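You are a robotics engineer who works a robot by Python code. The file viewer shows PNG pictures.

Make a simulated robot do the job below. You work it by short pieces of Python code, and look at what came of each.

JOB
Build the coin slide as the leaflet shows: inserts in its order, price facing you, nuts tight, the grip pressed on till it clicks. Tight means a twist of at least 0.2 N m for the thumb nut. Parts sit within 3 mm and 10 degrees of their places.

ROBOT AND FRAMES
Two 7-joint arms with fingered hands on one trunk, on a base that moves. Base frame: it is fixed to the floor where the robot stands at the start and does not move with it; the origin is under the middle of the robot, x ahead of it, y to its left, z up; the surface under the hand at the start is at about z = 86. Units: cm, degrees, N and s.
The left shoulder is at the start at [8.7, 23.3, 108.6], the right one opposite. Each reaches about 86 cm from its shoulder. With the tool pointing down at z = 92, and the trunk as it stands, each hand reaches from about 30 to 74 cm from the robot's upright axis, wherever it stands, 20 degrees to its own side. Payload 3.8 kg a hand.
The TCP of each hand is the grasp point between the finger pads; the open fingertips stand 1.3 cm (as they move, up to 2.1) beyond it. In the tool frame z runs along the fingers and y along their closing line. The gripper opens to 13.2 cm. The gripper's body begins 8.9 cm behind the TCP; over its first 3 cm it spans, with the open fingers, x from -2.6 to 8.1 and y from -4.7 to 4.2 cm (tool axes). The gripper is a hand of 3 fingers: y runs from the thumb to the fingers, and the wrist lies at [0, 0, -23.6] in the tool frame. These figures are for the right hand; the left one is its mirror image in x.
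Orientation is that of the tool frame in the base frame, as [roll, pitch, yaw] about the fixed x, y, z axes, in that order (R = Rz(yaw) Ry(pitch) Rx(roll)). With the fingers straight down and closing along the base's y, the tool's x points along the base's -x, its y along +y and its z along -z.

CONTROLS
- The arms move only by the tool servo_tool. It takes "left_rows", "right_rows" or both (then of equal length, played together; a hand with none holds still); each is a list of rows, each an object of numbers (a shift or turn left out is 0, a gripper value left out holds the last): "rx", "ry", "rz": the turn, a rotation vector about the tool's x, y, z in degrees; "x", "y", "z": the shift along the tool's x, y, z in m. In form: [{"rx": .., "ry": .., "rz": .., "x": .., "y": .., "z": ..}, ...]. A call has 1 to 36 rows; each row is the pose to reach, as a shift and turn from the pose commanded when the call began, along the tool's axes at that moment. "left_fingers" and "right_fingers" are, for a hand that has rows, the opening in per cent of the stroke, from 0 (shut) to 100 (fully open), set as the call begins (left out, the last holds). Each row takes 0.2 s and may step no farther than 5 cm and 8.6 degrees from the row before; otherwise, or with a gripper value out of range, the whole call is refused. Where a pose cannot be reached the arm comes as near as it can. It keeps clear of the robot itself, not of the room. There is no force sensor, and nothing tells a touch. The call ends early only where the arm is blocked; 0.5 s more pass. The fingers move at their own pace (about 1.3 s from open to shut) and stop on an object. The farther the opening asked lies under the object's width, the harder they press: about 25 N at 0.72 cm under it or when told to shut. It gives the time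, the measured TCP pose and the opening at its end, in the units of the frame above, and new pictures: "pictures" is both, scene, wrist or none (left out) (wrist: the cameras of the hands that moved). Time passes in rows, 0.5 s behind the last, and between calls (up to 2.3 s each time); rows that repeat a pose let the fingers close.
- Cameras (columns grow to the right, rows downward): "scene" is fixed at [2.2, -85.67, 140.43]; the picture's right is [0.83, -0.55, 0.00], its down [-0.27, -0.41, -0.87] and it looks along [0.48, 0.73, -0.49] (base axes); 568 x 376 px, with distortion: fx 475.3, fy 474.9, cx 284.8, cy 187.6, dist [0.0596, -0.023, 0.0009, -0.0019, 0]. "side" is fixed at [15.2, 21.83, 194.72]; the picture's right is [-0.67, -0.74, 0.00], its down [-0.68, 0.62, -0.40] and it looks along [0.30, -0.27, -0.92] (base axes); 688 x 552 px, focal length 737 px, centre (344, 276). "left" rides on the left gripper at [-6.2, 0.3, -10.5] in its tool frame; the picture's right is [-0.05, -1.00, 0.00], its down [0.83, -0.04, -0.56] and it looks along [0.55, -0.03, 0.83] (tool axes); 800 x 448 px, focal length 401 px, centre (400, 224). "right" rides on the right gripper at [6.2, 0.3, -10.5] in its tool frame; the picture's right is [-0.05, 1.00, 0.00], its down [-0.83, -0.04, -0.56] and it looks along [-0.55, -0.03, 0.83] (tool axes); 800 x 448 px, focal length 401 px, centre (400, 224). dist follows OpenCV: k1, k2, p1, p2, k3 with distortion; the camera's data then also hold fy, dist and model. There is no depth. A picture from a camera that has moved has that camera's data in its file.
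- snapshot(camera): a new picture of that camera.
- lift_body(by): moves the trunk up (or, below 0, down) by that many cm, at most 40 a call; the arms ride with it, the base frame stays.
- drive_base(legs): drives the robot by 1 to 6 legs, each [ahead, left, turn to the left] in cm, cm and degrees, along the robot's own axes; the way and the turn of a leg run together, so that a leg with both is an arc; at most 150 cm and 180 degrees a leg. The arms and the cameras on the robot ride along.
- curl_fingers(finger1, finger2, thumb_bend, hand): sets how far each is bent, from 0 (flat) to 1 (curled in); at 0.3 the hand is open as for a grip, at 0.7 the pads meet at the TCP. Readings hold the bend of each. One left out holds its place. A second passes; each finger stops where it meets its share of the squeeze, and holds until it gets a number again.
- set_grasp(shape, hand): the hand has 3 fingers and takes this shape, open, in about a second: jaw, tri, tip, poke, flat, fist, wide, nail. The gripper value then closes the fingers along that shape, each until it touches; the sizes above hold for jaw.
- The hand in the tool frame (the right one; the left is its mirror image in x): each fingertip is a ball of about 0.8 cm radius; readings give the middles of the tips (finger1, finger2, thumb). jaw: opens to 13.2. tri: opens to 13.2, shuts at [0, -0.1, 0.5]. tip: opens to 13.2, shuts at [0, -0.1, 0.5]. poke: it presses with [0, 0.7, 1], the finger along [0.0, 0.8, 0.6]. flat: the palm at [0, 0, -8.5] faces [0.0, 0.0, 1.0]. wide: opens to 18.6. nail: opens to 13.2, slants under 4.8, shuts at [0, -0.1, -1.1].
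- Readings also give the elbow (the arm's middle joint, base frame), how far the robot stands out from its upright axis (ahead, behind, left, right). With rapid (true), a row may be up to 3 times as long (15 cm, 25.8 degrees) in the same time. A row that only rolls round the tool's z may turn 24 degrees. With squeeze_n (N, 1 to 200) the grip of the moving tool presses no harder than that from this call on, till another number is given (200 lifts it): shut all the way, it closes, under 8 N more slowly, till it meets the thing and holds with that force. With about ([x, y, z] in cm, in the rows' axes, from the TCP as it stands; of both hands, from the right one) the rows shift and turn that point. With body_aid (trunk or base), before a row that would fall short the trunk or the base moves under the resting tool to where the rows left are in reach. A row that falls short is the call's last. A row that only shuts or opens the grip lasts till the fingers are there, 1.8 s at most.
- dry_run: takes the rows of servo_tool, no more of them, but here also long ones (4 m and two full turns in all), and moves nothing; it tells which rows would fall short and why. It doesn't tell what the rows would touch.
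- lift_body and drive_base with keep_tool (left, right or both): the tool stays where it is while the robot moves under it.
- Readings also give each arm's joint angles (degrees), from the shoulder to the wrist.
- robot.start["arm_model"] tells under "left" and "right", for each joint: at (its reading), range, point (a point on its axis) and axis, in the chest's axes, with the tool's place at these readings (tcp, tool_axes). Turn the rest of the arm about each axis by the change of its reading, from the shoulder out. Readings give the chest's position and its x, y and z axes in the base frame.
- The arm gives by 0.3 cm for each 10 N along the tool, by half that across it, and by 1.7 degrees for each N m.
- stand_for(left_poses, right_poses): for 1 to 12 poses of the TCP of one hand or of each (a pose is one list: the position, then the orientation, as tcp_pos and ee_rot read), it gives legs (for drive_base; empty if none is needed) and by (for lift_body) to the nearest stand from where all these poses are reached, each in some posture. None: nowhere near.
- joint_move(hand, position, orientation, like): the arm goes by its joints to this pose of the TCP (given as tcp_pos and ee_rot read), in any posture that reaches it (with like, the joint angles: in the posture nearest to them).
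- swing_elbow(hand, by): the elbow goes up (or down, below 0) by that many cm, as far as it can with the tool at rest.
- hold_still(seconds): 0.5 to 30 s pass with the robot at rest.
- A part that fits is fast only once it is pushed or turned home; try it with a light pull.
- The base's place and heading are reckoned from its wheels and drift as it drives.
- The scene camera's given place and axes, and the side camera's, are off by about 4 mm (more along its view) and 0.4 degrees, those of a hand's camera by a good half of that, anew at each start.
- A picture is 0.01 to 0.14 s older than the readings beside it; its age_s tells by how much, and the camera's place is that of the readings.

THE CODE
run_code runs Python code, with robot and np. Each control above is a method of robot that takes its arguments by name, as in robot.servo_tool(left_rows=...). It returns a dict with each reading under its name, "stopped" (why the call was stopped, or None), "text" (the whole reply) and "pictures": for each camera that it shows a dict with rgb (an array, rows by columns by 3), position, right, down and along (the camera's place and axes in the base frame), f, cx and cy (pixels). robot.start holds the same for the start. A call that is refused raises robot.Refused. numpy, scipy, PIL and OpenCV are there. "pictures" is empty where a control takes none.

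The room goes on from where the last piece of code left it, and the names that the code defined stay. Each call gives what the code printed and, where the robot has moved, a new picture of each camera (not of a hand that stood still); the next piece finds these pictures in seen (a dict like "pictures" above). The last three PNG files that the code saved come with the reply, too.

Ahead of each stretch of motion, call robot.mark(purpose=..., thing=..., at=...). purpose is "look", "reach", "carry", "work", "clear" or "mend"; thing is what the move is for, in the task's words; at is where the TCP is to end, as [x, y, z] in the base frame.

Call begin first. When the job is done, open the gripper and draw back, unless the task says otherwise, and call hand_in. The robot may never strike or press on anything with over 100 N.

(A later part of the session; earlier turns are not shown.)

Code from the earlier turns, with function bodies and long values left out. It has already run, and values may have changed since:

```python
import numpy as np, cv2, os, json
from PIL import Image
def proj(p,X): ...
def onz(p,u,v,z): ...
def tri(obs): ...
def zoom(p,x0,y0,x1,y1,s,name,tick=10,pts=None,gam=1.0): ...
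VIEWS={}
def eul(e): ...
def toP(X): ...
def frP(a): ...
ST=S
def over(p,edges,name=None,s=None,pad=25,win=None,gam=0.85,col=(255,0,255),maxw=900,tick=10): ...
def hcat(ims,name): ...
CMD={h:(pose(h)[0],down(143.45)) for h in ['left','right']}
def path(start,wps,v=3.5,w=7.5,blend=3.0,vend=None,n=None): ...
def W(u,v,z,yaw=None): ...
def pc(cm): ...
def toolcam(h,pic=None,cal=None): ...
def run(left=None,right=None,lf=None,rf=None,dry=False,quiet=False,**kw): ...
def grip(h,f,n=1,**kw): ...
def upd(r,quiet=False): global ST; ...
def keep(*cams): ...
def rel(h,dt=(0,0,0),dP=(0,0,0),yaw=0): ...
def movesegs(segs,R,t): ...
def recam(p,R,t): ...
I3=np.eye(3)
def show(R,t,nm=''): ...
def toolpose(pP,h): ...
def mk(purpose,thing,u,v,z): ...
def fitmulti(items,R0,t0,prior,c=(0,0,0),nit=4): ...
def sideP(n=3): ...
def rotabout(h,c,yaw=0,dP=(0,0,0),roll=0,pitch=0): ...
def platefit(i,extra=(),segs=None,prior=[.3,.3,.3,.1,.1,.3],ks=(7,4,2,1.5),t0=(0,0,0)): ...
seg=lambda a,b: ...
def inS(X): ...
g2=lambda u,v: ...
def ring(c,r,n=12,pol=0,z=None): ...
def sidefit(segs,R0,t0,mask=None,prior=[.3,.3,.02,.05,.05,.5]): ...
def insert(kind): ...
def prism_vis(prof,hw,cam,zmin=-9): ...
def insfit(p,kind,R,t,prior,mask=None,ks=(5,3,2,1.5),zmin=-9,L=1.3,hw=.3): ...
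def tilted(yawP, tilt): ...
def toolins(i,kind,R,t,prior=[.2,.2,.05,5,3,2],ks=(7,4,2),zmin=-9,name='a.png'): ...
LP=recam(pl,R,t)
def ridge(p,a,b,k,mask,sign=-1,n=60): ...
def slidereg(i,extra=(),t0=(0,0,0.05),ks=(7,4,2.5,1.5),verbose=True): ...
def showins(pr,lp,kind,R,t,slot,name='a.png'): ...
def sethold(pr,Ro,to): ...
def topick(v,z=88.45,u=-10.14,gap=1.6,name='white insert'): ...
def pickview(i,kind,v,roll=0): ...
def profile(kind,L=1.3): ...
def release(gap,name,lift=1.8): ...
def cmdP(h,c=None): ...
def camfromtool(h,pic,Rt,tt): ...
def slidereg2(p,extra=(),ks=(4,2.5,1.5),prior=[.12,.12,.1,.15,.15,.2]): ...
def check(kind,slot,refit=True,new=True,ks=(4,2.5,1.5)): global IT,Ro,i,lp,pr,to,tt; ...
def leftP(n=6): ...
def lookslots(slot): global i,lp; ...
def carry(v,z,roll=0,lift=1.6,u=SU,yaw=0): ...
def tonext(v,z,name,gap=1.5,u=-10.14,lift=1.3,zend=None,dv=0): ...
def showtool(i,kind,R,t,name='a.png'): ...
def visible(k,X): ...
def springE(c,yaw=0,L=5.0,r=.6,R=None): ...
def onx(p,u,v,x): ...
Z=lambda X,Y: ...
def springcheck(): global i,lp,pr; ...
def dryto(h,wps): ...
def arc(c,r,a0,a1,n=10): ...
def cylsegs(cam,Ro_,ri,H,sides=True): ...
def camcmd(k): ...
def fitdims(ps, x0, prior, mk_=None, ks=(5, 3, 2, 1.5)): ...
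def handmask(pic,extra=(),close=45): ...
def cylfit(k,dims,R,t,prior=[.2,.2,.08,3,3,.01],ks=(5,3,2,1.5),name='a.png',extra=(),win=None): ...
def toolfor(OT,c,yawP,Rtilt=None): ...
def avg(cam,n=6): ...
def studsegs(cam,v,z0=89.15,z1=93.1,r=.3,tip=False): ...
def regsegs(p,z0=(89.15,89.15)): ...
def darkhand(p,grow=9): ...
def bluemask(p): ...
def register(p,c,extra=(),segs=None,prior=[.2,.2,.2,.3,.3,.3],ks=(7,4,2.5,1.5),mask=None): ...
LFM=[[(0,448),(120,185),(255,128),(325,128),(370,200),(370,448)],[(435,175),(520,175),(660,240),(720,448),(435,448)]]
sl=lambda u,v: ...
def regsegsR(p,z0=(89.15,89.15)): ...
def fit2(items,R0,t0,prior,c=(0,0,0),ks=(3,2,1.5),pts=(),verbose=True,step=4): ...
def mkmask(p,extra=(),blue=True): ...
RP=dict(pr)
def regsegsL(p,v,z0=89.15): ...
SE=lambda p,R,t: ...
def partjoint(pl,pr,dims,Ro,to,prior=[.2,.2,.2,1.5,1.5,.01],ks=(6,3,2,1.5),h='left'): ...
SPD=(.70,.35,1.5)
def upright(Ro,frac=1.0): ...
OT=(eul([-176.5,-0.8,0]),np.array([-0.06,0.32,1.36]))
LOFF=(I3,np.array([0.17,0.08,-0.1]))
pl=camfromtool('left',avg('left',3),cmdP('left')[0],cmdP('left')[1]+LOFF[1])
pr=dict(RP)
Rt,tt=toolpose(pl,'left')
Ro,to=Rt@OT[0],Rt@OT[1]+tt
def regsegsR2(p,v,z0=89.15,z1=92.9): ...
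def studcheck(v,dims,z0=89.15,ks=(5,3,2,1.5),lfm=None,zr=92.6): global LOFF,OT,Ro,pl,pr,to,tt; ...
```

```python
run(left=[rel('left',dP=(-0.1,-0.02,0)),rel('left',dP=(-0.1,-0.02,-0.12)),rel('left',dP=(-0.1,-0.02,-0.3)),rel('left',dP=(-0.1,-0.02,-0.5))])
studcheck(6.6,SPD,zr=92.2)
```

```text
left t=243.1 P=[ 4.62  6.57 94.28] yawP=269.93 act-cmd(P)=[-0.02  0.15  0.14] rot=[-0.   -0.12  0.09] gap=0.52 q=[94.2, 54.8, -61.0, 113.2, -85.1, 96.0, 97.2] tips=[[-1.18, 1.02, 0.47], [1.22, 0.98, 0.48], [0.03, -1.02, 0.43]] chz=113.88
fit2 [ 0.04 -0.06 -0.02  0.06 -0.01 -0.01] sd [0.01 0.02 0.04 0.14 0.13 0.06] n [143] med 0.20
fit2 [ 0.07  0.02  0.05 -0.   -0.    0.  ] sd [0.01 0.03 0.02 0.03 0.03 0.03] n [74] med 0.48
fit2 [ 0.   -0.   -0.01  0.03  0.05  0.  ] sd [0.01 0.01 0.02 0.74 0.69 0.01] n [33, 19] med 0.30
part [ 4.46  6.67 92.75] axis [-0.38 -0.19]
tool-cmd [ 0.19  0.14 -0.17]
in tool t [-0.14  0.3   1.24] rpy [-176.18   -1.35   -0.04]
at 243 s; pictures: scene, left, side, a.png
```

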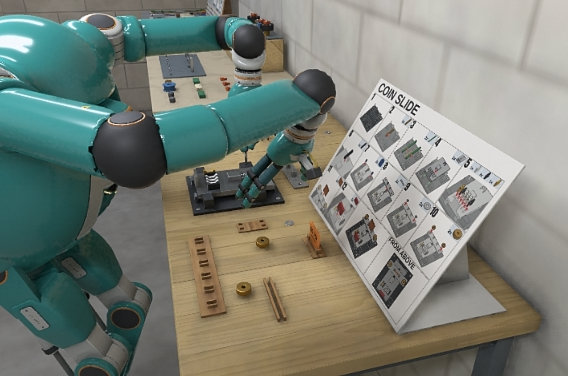

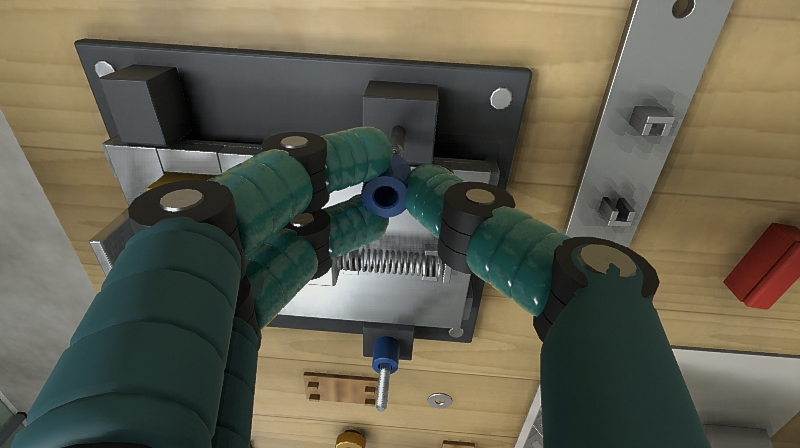

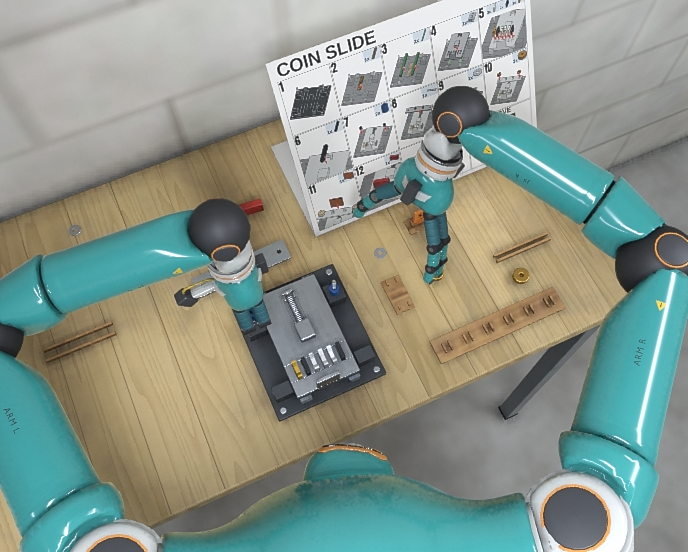

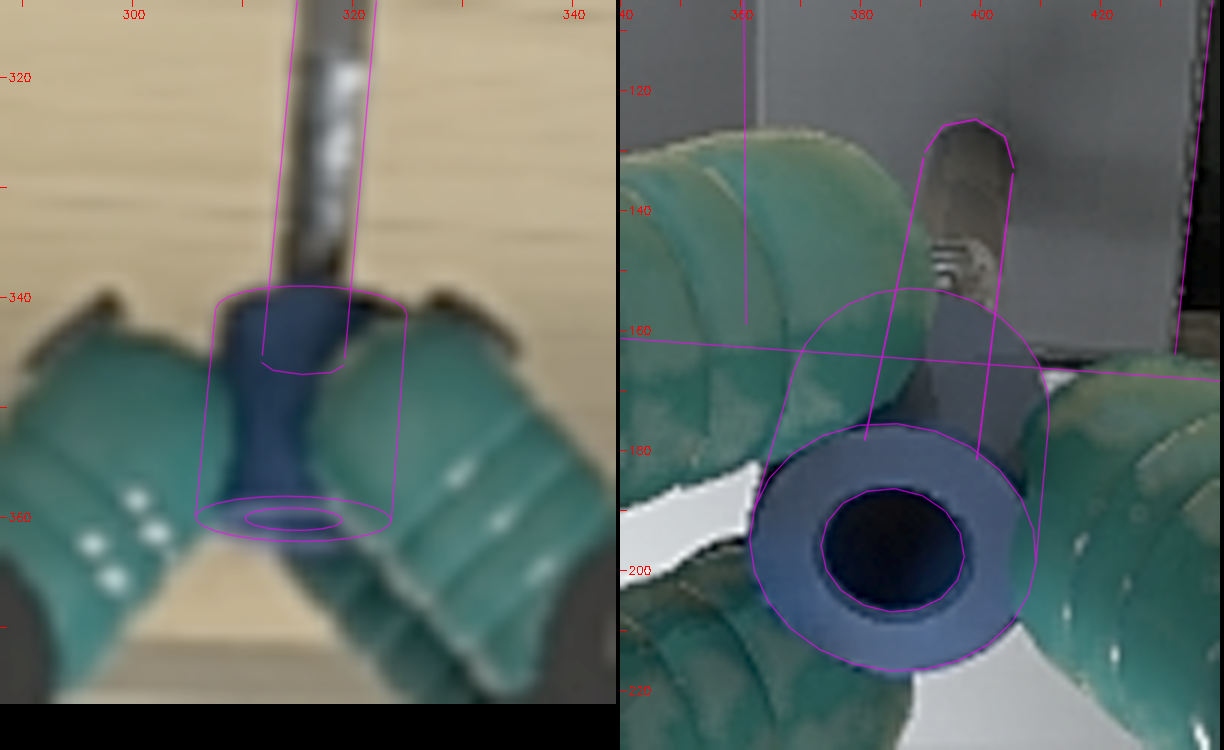

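```python
run(left=path(CMD['left'],[(rel('left',dP=(0.03,-0.04,-0.6))[0],None),rel('left',dP=(0.03,-0.04,-3.45))],v=0.7),pictures='none')
p=toP(CMD['left'][0]); mk('clear','spacer',p[0],p[1],96.2)
grip('left',pc(2.3),pictures='none')
x=path(CMD['left'],[(frP([p[0],p[1],95.8]),None),W(p[0]+3,p[1]-0.5,97.0),W(15.3,4.8,94.5,271.9)],v=3.0,blend=1.5)
mk('reach','bridge',15.3,4.8,85.6)
run(left=x)
j=keep('left'); pl=camcmd(j); Image.fromarray(cv2.resize(pl['rgb'],None,fx=1.7,fy=1.7,interpolation=cv2.INTER_CUBIC)).save('a.png')
pr=dict(RP); pr['rgb']=avg('right',3)['rgb']
over(pr,sum([movesegs(cylsegs(pr['position']-[4.5,v,89.05],*SPD),I3,np.array([4.5,v,89.05])) for v in(-6.6,6.6)],[]),'b.png',win=[290,190,420,360],s=5,gam=.7)
```

```text
left t=244.8 gap=0.52 q=[90.9, 53.8, -63.1, 113.3, -89.3, 93.3, 96.7] tips=[[-1.18, 1.02, 0.47], [1.22, 0.98, 0.48], [0.03, -1.02, 0.43]] chz=113.88
left t=246.0 gap=2.3 q=[90.9, 53.9, -63.1, 113.3, -89.3, 93.3, 96.8] tips=[[-1.26, 1.9, 0.56], [1.13, 1.95, 0.48], [-0.03, -2.02, 0.42]] chz=113.88
left t=248.1 P=[15.31  4.93 94.43] yawP=271.67 act-cmd(P)=[ 0.01  0.13 -0.07] rot=[-0.14 -0.03  0.23] gap=2.31 q=[97.2, 49.9, -62.8, 90.6, -90.6, 97.1, 81.4] tips=[[-1.26, 1.9, 0.56], [1.13, 1.95, 0.48], [-0.03, -2.02, 0.42]] chz=113.88
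kept ['116left']
b.png win [290, 190, 420, 360] s 5
at 248 s; pictures: scene, left, side, a.png, b.png
```

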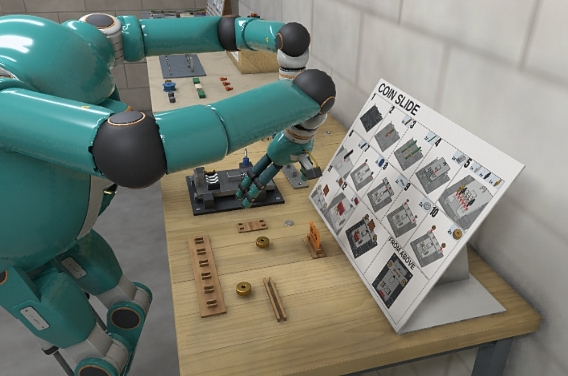

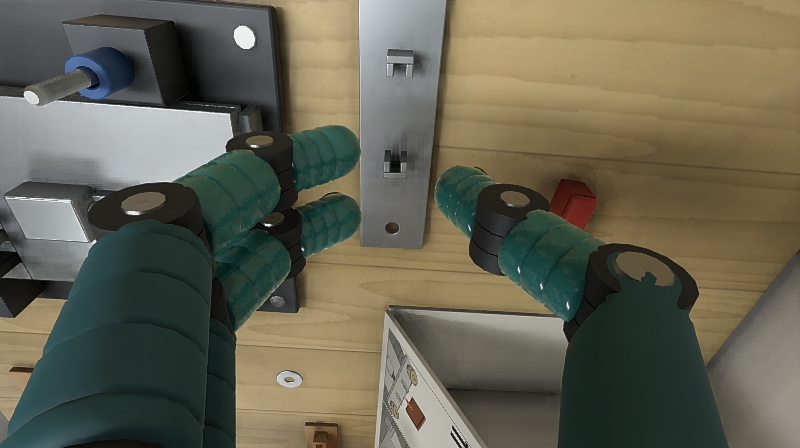

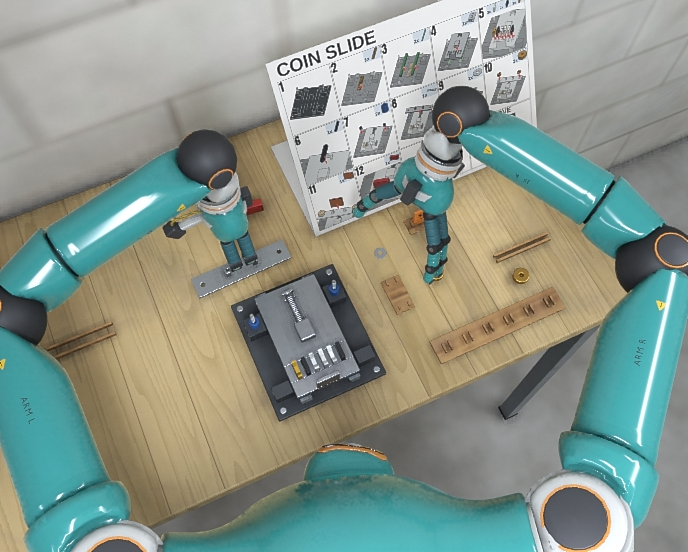

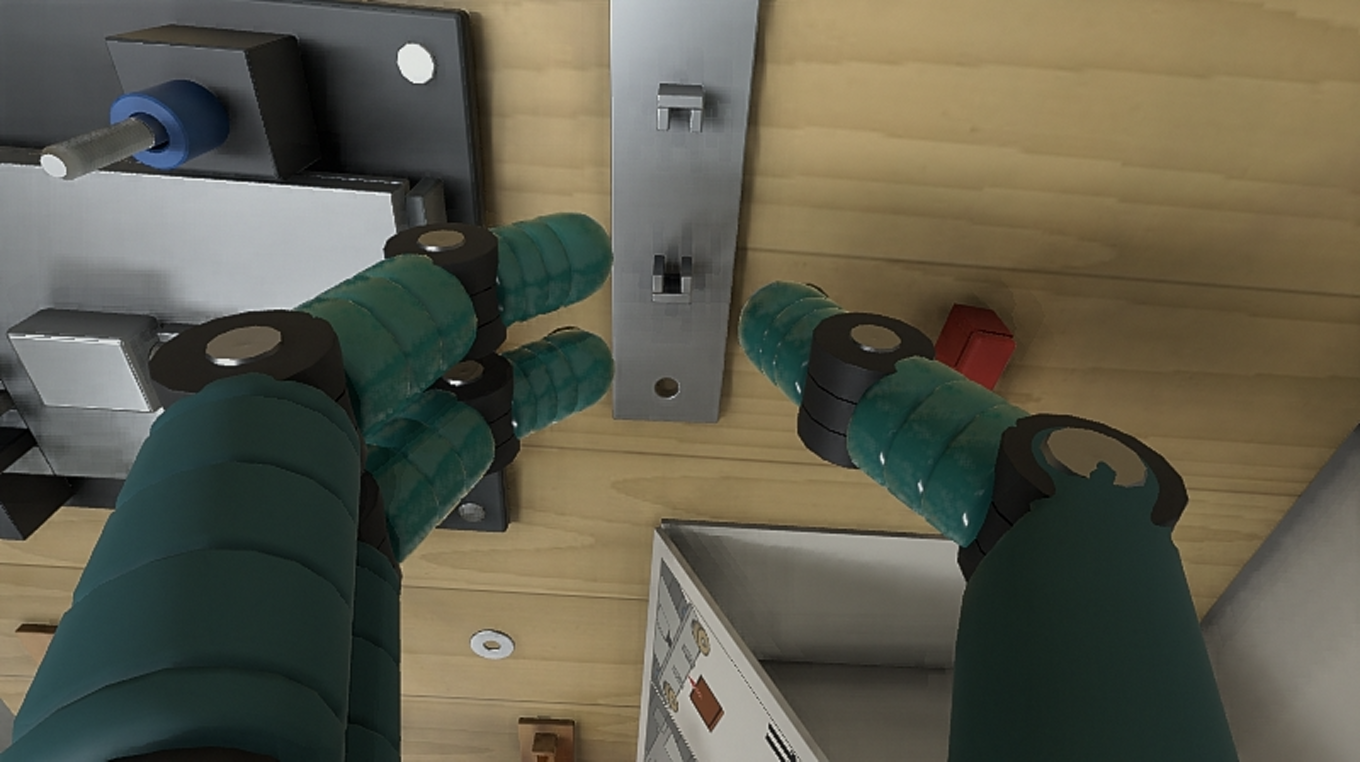

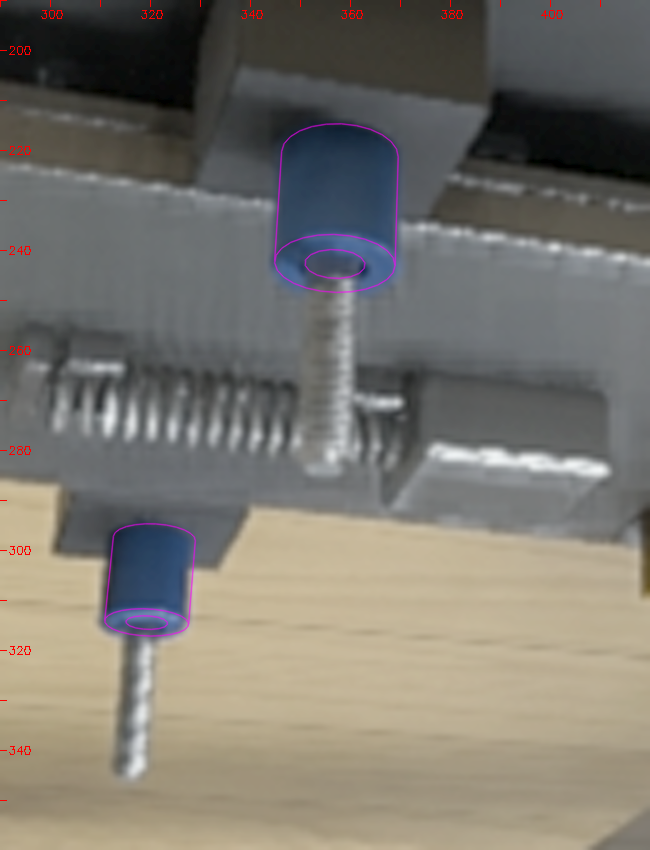

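```python
pl=camfromtool('left',avg('left',5),*cmdP('left'))
hcat([zoom(pl,350,30,450,130,7,None,gam=.8),zoom(pl,350,135,450,260,6,None,gam=.8)],'a.png')
im=VIEWS['115left']['pic']; 
p3=dict(LP); p3['rgb']=VIEWS['53left']['pic']['rgb']; zoom(p3,625,20,730,190,6,'b.png',gam=.8)
```

```text
at 248 s; pictures: a.png, b.png
```

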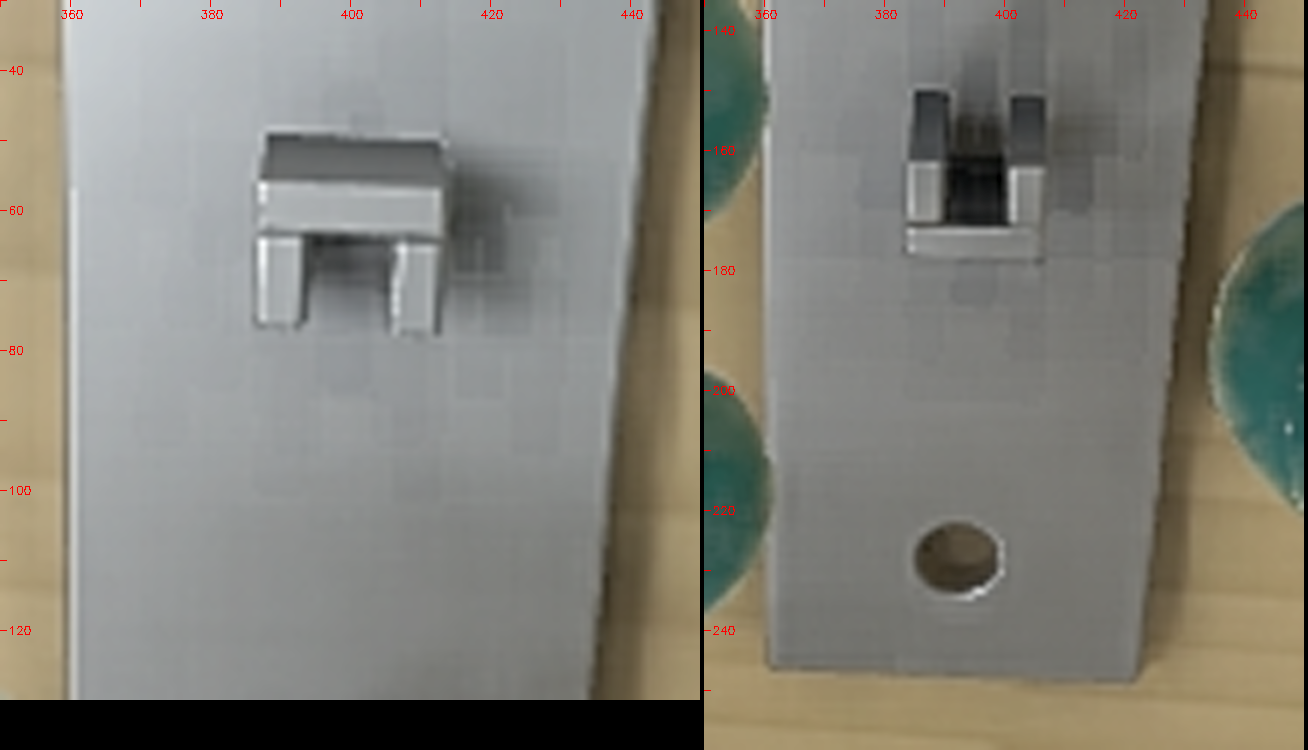

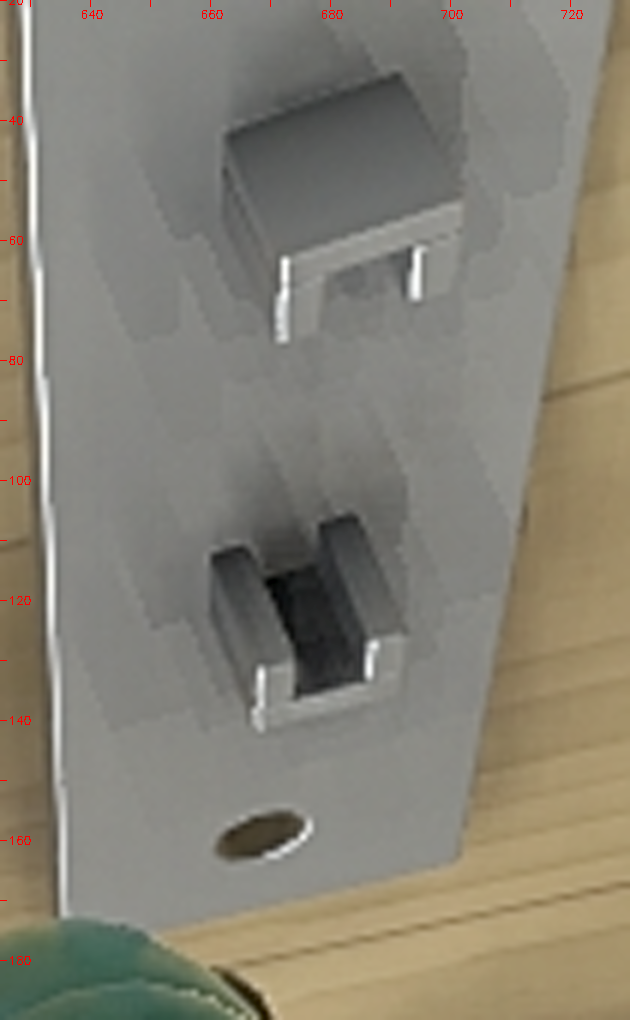

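```python
R,t=fit2([(pl,[seg(sl(8.5,5),sl(-3,5)),seg(sl(8.5,5),sl(8.5,3)),seg((6,5.3,89.05),(6,7.97,89.05)),seg((6,7.97,89.05),(3,7.97,89.05))]+studsegs(pl['position'],6.6,90.7,93.1,tip=True)*2,mkmask(pl),1.0)],I3,np.zeros(3),[.15,.15,.12,.1,.1,.2],c=(10,5,88),ks=(7,4,2.5,1.5)); plr=recam(pl,R,t)
for nm,a,b in [('L top out front',(386.7,55.8),(672,62.8)),('L top out rear',(413.3,56.7),(701.8,53)),('L bot out front',(388,48.8),(662,42.3)),('L bot out rear',(412.9,49.6),(691.3,32.3)),('R top in front',(384.2,161.8),(668,131)),('R top out front',(383.7,177.3),(667.8,142)),('R bot in front',(385,149.8),(660,112.3)),('hole',(392.4,228.4),(669,159.3)),('c1',(360.8,246),(635.5,173.3)),('c2',(422.3,248.6),(701.5,163))]:
    print(nm,*tri([(plr,*a),(p3,*b)]))
for nm,pts_,z in [('L top',[(386.7,55.8),(413.3,56.7),(386.5,63.7),(386.5,76.4),(393.1,76.6),(406,77.4),(412.4,77.6)],87.7),('R top',[(384.2,161.8),(390,162),(400.8,162.6),(406.7,162.8),(383.8,172.3),(383.7,177.3),(406,178)],87.7),('top',[(392.4,228.4),(385,228.4),(399.9,228.4),(360.8,246),(422.3,248.6),(359.5,30),(443.5,30)],86.5)]:
    print(nm,[onz(plr,*q,z)[:2].round(2).tolist() for q in pts_])
show(*toolpose(plr,'left'),'tool')
```

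```text
fit2 [-0.23 -0.23 -0.19  0.01  0.01  0.19] sd [0.02 0.02 0.04 0.08 0.1  0.12] n [120] med 0.20
L top out front [14.81  7.55 87.67] [array([-0.2,  0.1]), array([ 0.3, -0.2])]
L top out rear [15.88  7.6  87.68] [array([-0.7,  0.3]), array([ 0.9, -0.5])]
L bot out front [14.81  7.58 86.33] [array([-0.7,  0.3]), array([ 0.8, -0.5])]
L bot out rear [15.89  7.64 86.37] [array([-0.9,  0.3]), array([ 1.1, -0.7])]
R top in front [15.    2.79 87.58] [array([-0.2,  0.1]), array([ 0.2, -0.1])]
R top out front [15.01  2.03 87.71] [array([-0.4,  0.1]), array([ 0.4, -0.2])]
R bot in front [14.98  2.85 86.3 ] [array([-0.5,  0.2]), array([ 0.5, -0.3])]
hole [15.71 -1.94 86.21] [array([-0.1,  0. ]), array([ 0.1, -0.1])]
c1 [13.99 -3.79 85.55] [array([ 1.2, -0.5]), array([-1.1,  0.8])]
c2 [17.58 -3.32 86.11] [array([-0.2,  0.1]), array([ 0.3, -0.1])]
L top [[14.82, 7.56], [15.91, 7.62], [14.84, 7.26], [14.87, 6.75], [15.14, 6.77], [15.69, 6.78], [15.96, 6.79]]
R top [[15.01, 2.85], [15.28, 2.86], [15.79, 2.87], [16.07, 2.88], [15.02, 2.3], [15.03, 2.03], [16.11, 2.08]]
top [[15.71, -1.74], [15.29, -1.77], [16.13, -1.71], [13.97, -3.12], [17.54, -3.02], [13.6, 8.26], [17.14, 8.55]]
tool t [15.53  5.01 94.69] rpy [-179.99   -0.01  -88.29]
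at 248 s; pictures: none, as the robot has not moved
```

```python
mk('reach','bridge',14.68,4.6,88.05)
run(left=path(CMD['left'],[W(14.68,4.6,92.5,200),W(14.68,4.6,89.8,192.0)],v=2.5,w=7.5,blend=1.5),lf=pc(6.3),squeeze_n=15)
print(ST['left_bend'])
LH=1.27
def bridgesegs(cam=None,full=True):
    S=[]
    for s in(-1,1):
        P_=[(-.54,s*1.97,LH),(-.54,s*2.77,LH),(.54,s*2.77,LH),(.54,s*1.97,LH),(.26,s*1.97,LH),(.26,s*2.48,LH),(-.26,s*2.48,LH),(-.26,s*1.97,LH),(-.54,s*1.97,LH)]
        S+=[seg(a,b) for a,b in zip(P_[:-1],P_[1:])]+arc((0,s*6.6,0),.41,0,360,10)
    P_=[(-1.78,-7.97,0),(-1.78,7.97,0),(1.78,7.97,0),(1.78,-7.97,0),(-1.78,-7.97,0)]
    return S+[seg(a,b) for a,b in zip(P_[:-1],P_[1:])]
j=keep('left'); pl=camcmd(j)
Rb,tb=eul([0,0,2.1]),np.array([15.27,4.72,86.55])
over(pl,movesegs(bridgesegs(),Rb,tb),'a.png',win=[120,70,680,290],s=2.4,gam=.8)
```

```text
left t=251.1 P=[14.7   4.69 89.78] yawP=192.08 act-cmd(P)=[ 0.02  0.09 -0.02] rot=[-0.32 -0.15 -0.08] gap=6.24 q=[93.5, 48.7, -65.3, 91.9, -94.1, 93.0, 2.9] tips=[[-1.16, 3.87, 0.57], [1.22, 3.85, 0.44], [0.03, -3.95, 0.42]] chz=113.88
[0.51, 0.51, 0.51]
kept ['117left']
a.png win [120, 70, 680, 290] s 2.4
at 251 s; pictures: scene, left, side, a.png
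```

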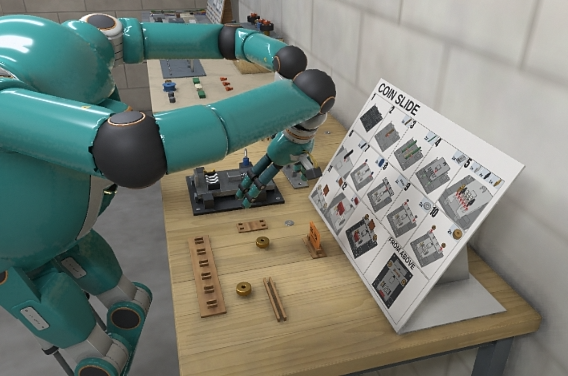

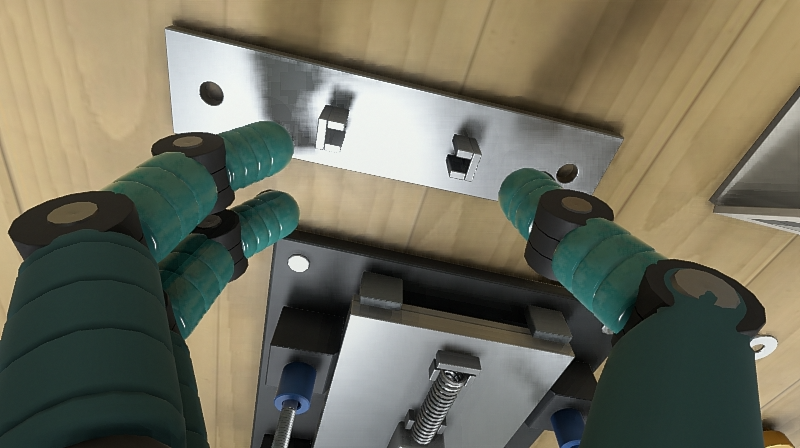

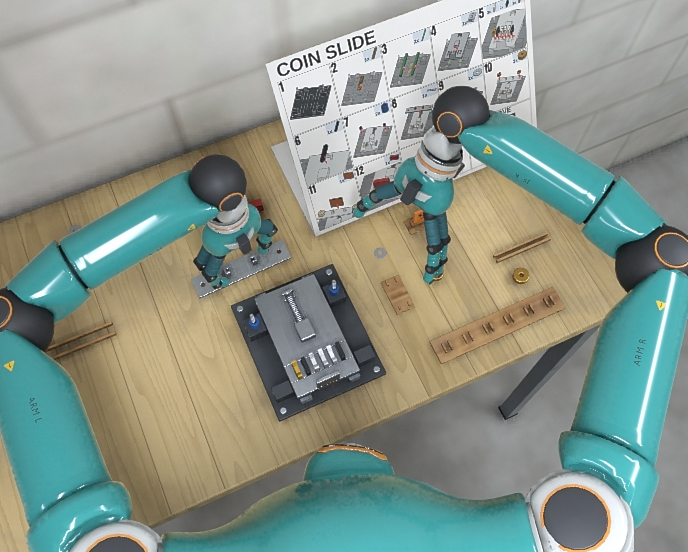

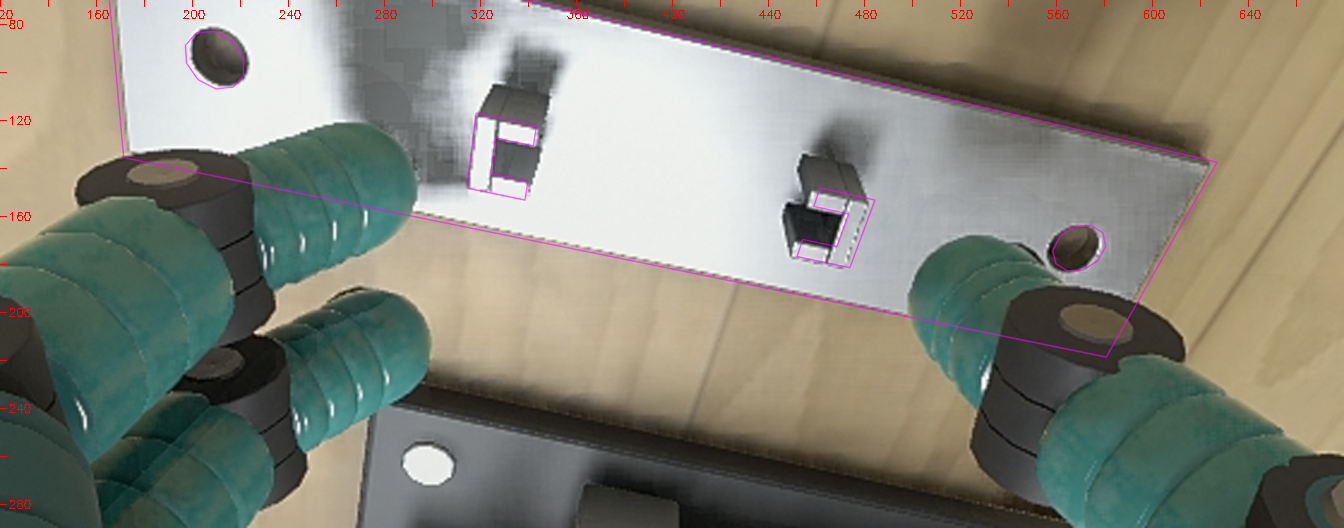

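```python
def bridgesegs(cam=None,lug=True):
    S=[]
    for s in(-1,1):
        if lug:
            P_=[(-.53,s*1.93,LH),(-.53,s*2.72,LH),(.53,s*2.72,LH),(.53,s*1.93,LH)]
            S+=[seg(a,b) for a,b in zip(P_[:-1],P_[1:])]
        S+=arc((0,s*6.6,0),.40,0,360,10)*3
    P_=[(-1.76,-7.95,0),(-1.76,7.95,0),(1.76,7.95,0),(1.76,-7.95,0),(-1.76,-7.95,0)]
    return S+[seg(a,b) for a,b in zip(P_[:-1],P_[1:])]
BM=[[(0,200),(150,125),(230,125),(300,200),(300,448),(0,448)],[(520,185),(615,185),(770,270),(770,448),(520,448)]]
Rb,tb=fit2([(pl,bridgesegs(),mkmask(pl,BM,blue=False),1.0)],Rb,tb,[.2,.2,.2,.3,.2,.6],ks=(3,2,1.5)); show(Rb,tb,'bridge')
Rt,tt=toolpose(pl,'left'); BT=(Rt.T@Rb,Rt.T@(tb-tt)); show(*BT,'in tool')
print('lug faces in tool',BT[0]@[0,2.72,1.05]+BT[1],BT[0]@[0,-2.72,1.05]+BT[1])
over(pl,movesegs(bridgesegs(),Rb,tb),'a.png',win=[140,10,660,240],s=2.6,gam=.8)
```

```text
fit2 [-0.05  0.01 -0.15 -0.26 -0.29 -0.23] sd [0.   0.01 0.01 0.14 0.17 0.06] n [188] med 0.33
bridge t [15.22  4.73 86.4 ] rpy [-0.26 -0.29  1.87]
in tool t [-0.56  0.02  3.4 ] rpy [ 179.74    0.29 -169.87]
lug faces in tool [-1.03  2.7   2.36] [-0.07 -2.66  2.34]
a.png win [140, 10, 660, 240] s 2.6
at 251 s; pictures: a.png
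```

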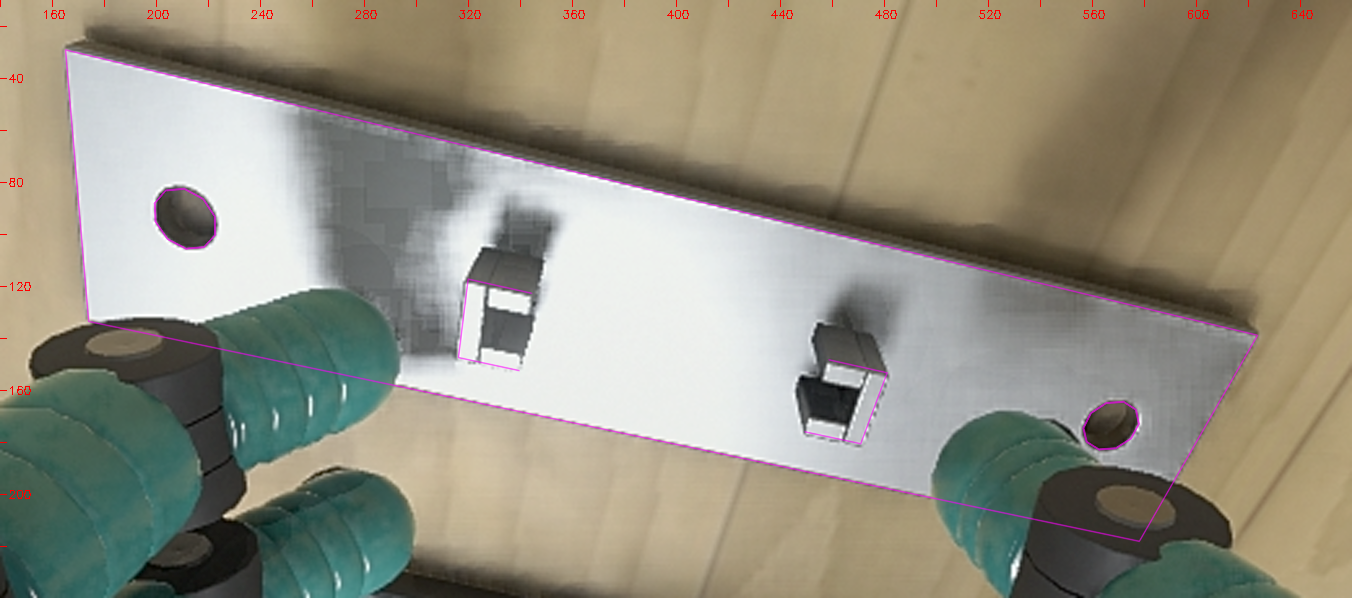

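```python
run(left=path(CMD['left'],[rel('left',dt=(0.03,0,1.90))],v=0.8))
def bridgetool(BT,prior=[.15,.15,.15,1,1.5,1],name='a.png',ks=(5,3,2,1.5),extra=None):
    tc=toolcam('left',avg('left',2)); R,t=fit2([(tc,bridgesegs(lug=False),mkmask(tc,extra or BM,blue=False),1.0)],*BT,prior,ks=ks); show(R,t,'in tool')
    if name: over(tc,movesegs(bridgesegs(),R,t),name,win=[110,10,690,260],s=2.3,gam=.8)
    return R,t
BT=bridgetool((BT[0],BT[1]-[0.03,0,1.9]))
print('lug faces in tool',BT[0]@[0,2.72,1.05]+BT[1],BT[0]@[0,-2.72,1.05]+BT[1])
```

```text
left t=252.3 P=[14.71  4.66 87.87] yawP=192.16 act-cmd(P)=[ 0.05  0.07 -0.03] rot=[-0.22 -0.03 -0.16] gap=6.24 q=[91.9, 48.1, -66.2, 91.7, -95.6, 91.4, 2.9] tips=[[-1.16, 3.87, 0.57], [1.22, 3.85, 0.44], [0.03, -3.95, 0.42]] chz=113.88
fit2 [-0.02 -0.03  0.03  0.77 -0.95 -0.42] sd [0.01 0.02 0.01 0.26 0.26 0.1 ] n [150] med 0.14
in tool t [-0.56 -0.01  1.47] rpy [-179.49    1.24 -169.45]
a.png win [110, 10, 690, 260] s 2.3
lug faces in tool [-1.03  2.65  0.4 ] [-0.03 -2.69  0.45]
at 252 s; pictures: scene, left, side, a.png
```

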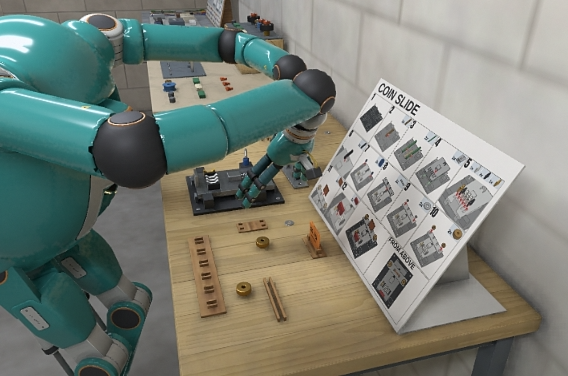

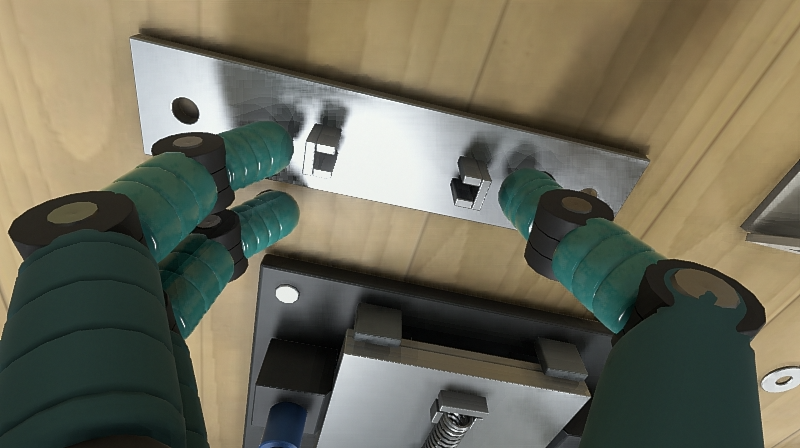

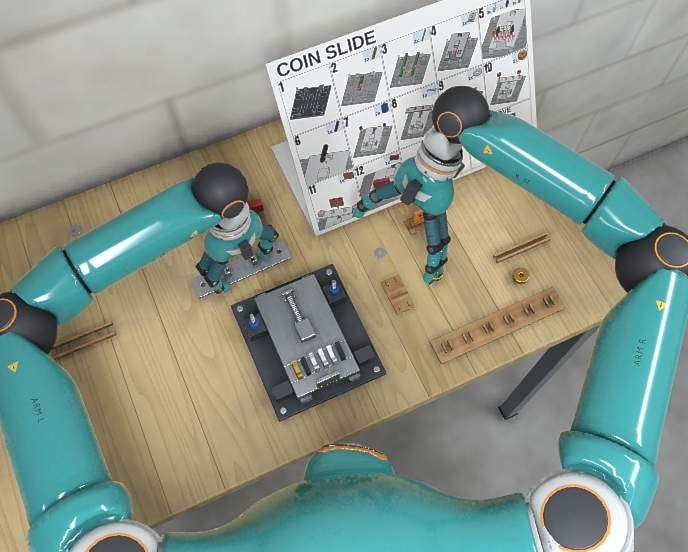

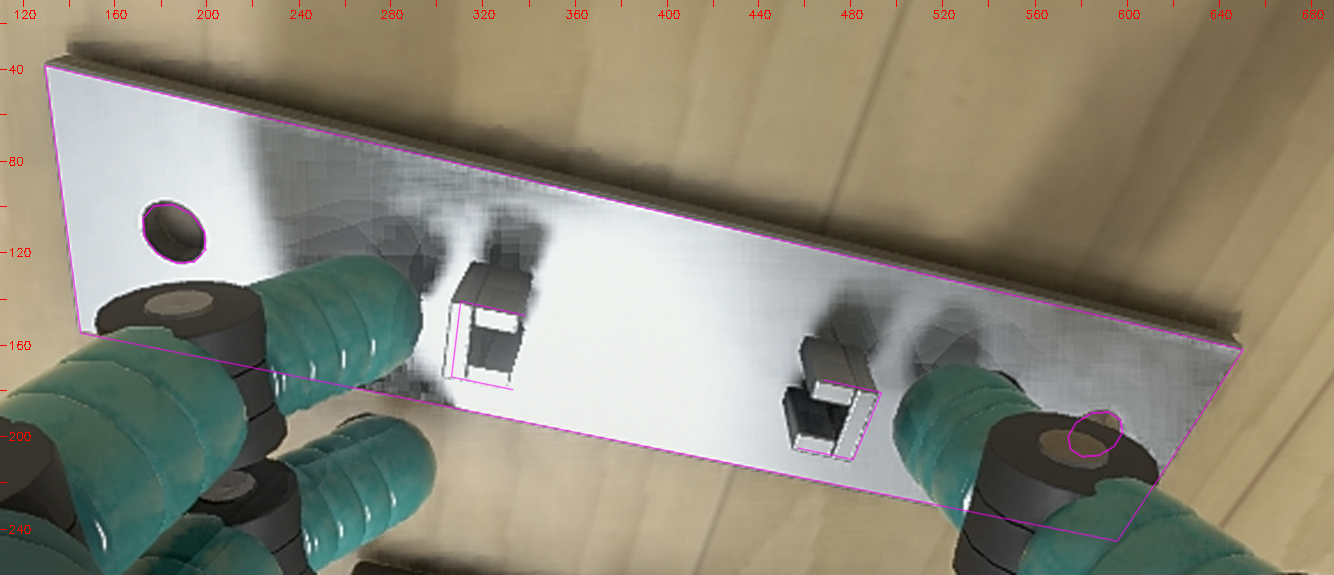

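```python
r=upd(robot.curl_fingers(finger1=0.60,thumb_bend=0.60,hand='left')); print(r['text'][:900])
BT=bridgetool((eul([0,0,0])@BT[0],BT[1]),prior=[.15,.2,.1,.5,1,1])
```

```text
time: 253.4
left_tcp_pos: [60.84, 0.77, 88.03]
left_ee_rot: [179.6, 0.2, 173.7]
left_finger_gap: 5.19
left_shape: fingers
left_bend: [0.5, 0.51, 0.61]
left_fingertips: [[-1.23, 4.01, 0.68], [1.22, 3.85, 0.44], [0.0, -2.63, 0.47]]
left_joint angles: [92.1, 48.0, -66.3, 91.5, -95.6, 91.6, 2.9]
left_elbow: [62.79, 30.72, 111.26]
right_tcp_pos: [45.24, -17.13, 95.54]
right_ee_rot: [179.8, 25.0, -86.5]
right_finger_gap: 13.12
right_shape: nail
right_bend: [0.3, 0.3, 0.3]
right_fingertips: [[1.22, 7.45, 0.58], [-1.18, 7.4, 0.51], [-0.04, -7.57, 0.42]]
right_joint angles: [96.7, 56.0, -66.7, 82.2, -64.7, 89.8, 7.9]
right_elbow: [16.49, -29.89, 115.38]
trunk travel left (down, up): [-43.5, 4.7]
robot x, y, heading: [12.22, 22.42, -36.6]
stands out: [62.7, 28.0, 43.2, 46.5]
chest position: [13.64, 21.45, 113.88]
chest axes: [[0.7626, -0.5656, -0.314], [0.5958, 0.8032, 0.0001], [0.2521, -0.1871, 0
fit2 [-0.11 -0.01  0.02 -0.41 -0.71 -0.57] sd [0.01 0.03 0.02 0.4  0.34 0.15] n [90] med 0.02
in tool t [-0.44 -0.01  1.46] rpy [-179.88    1.94 -168.87]
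a.png win [110, 10, 690, 260] s 2.3
at 253 s; pictures: scene, left, side, a.png
```

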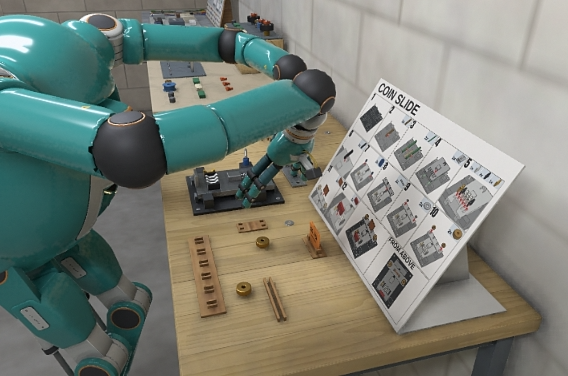

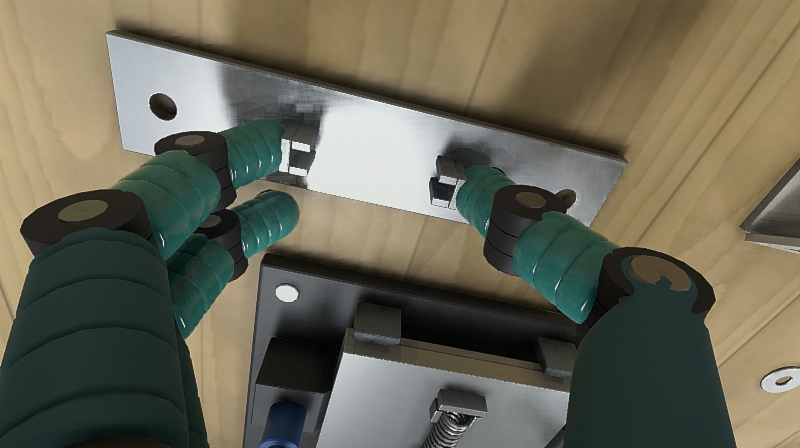

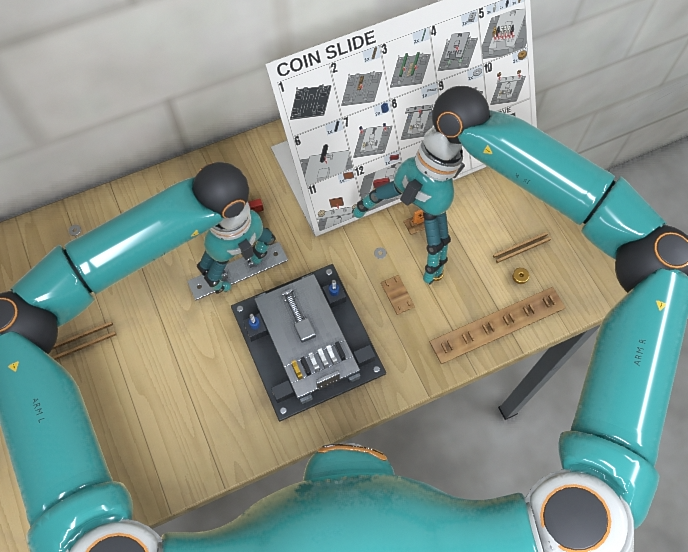

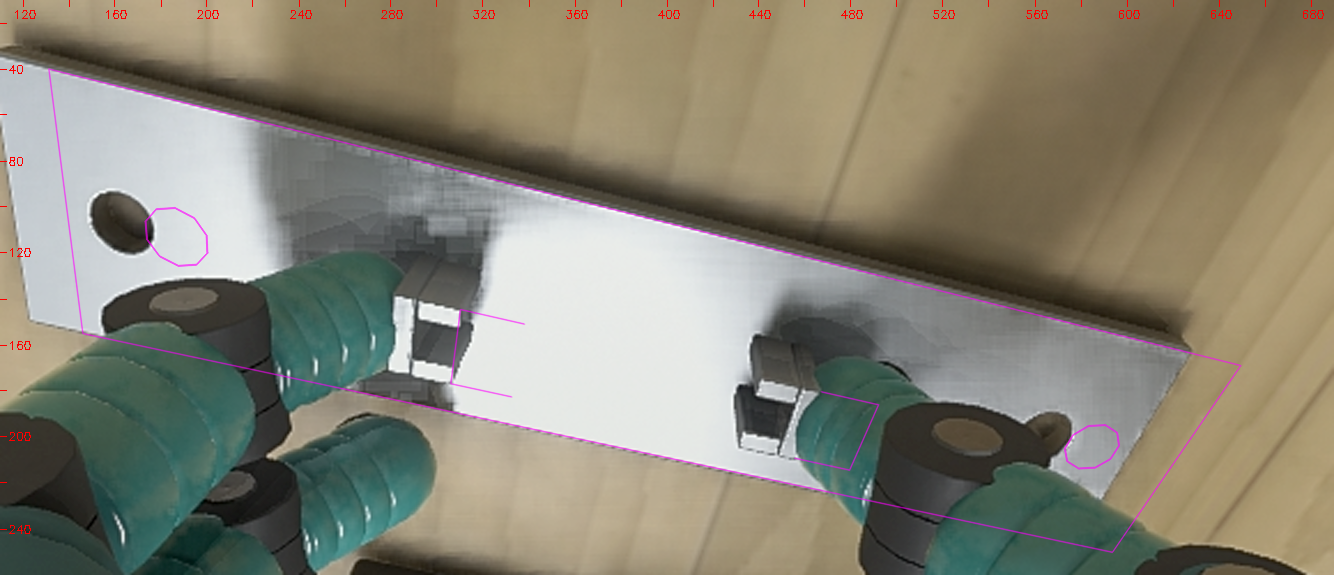

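```python
BM=[[(0,200),(150,125),(230,125),(300,200),(300,448),(0,448)],[(480,180),(560,180),(730,260),(770,448),(480,448)]]
BT=bridgetool((eul([180,0,-169.6]),np.array([-0.65,0.72,1.48])),prior=[.15,.2,.1,.3,.3,1],name='b.png')
mk('carry','bridge',3.95,-0.85,92.5)
run(left=[rel('left',dP=(0,0,0.3)),rel('left',dP=(0,0,0.8)),rel('left',dP=(0,0,1.3))])
BT=bridgetool(BT,prior=[.15,.2,.15,1,3,1])
```

```text
fit2 [-0.1  -0.04 -0.06  0.12 -0.48 -0.69] sd [0.01 0.02 0.01 0.2  0.21 0.08] n [147] med 0.24
in tool t [-0.54  0.7   1.54] rpy [-179.88    0.48 -168.91]
b.png win [110, 10, 690, 260] s 2.3
left t=254.4 P=[14.58  4.79 89.24] yawP=192.23 act-cmd(P)=[-0.07  0.19  0.04] rot=[-0.31 -0.03 -0.23] gap=5.19 q=[92.9, 48.7, -65.5, 92.0, -94.6, 92.5, 3.0] tips=[[-1.24, 4.15, 0.69], [1.22, 3.85, 0.44], [0.01, -2.4, 0.4]] chz=113.88
fit2 [-0.04  0.17 -0.04 -1.42 -0.54 -0.11] sd [0.01 0.02 0.01 0.28 0.27 0.11] n [151] med 0.04
in tool t [-0.53  0.87  1.58] rpy [ 178.7     1.02 -168.81]
a.png win [110, 10, 690, 260] s 2.3
at 254 s; pictures: scene, left, side, b.png, a.png
```

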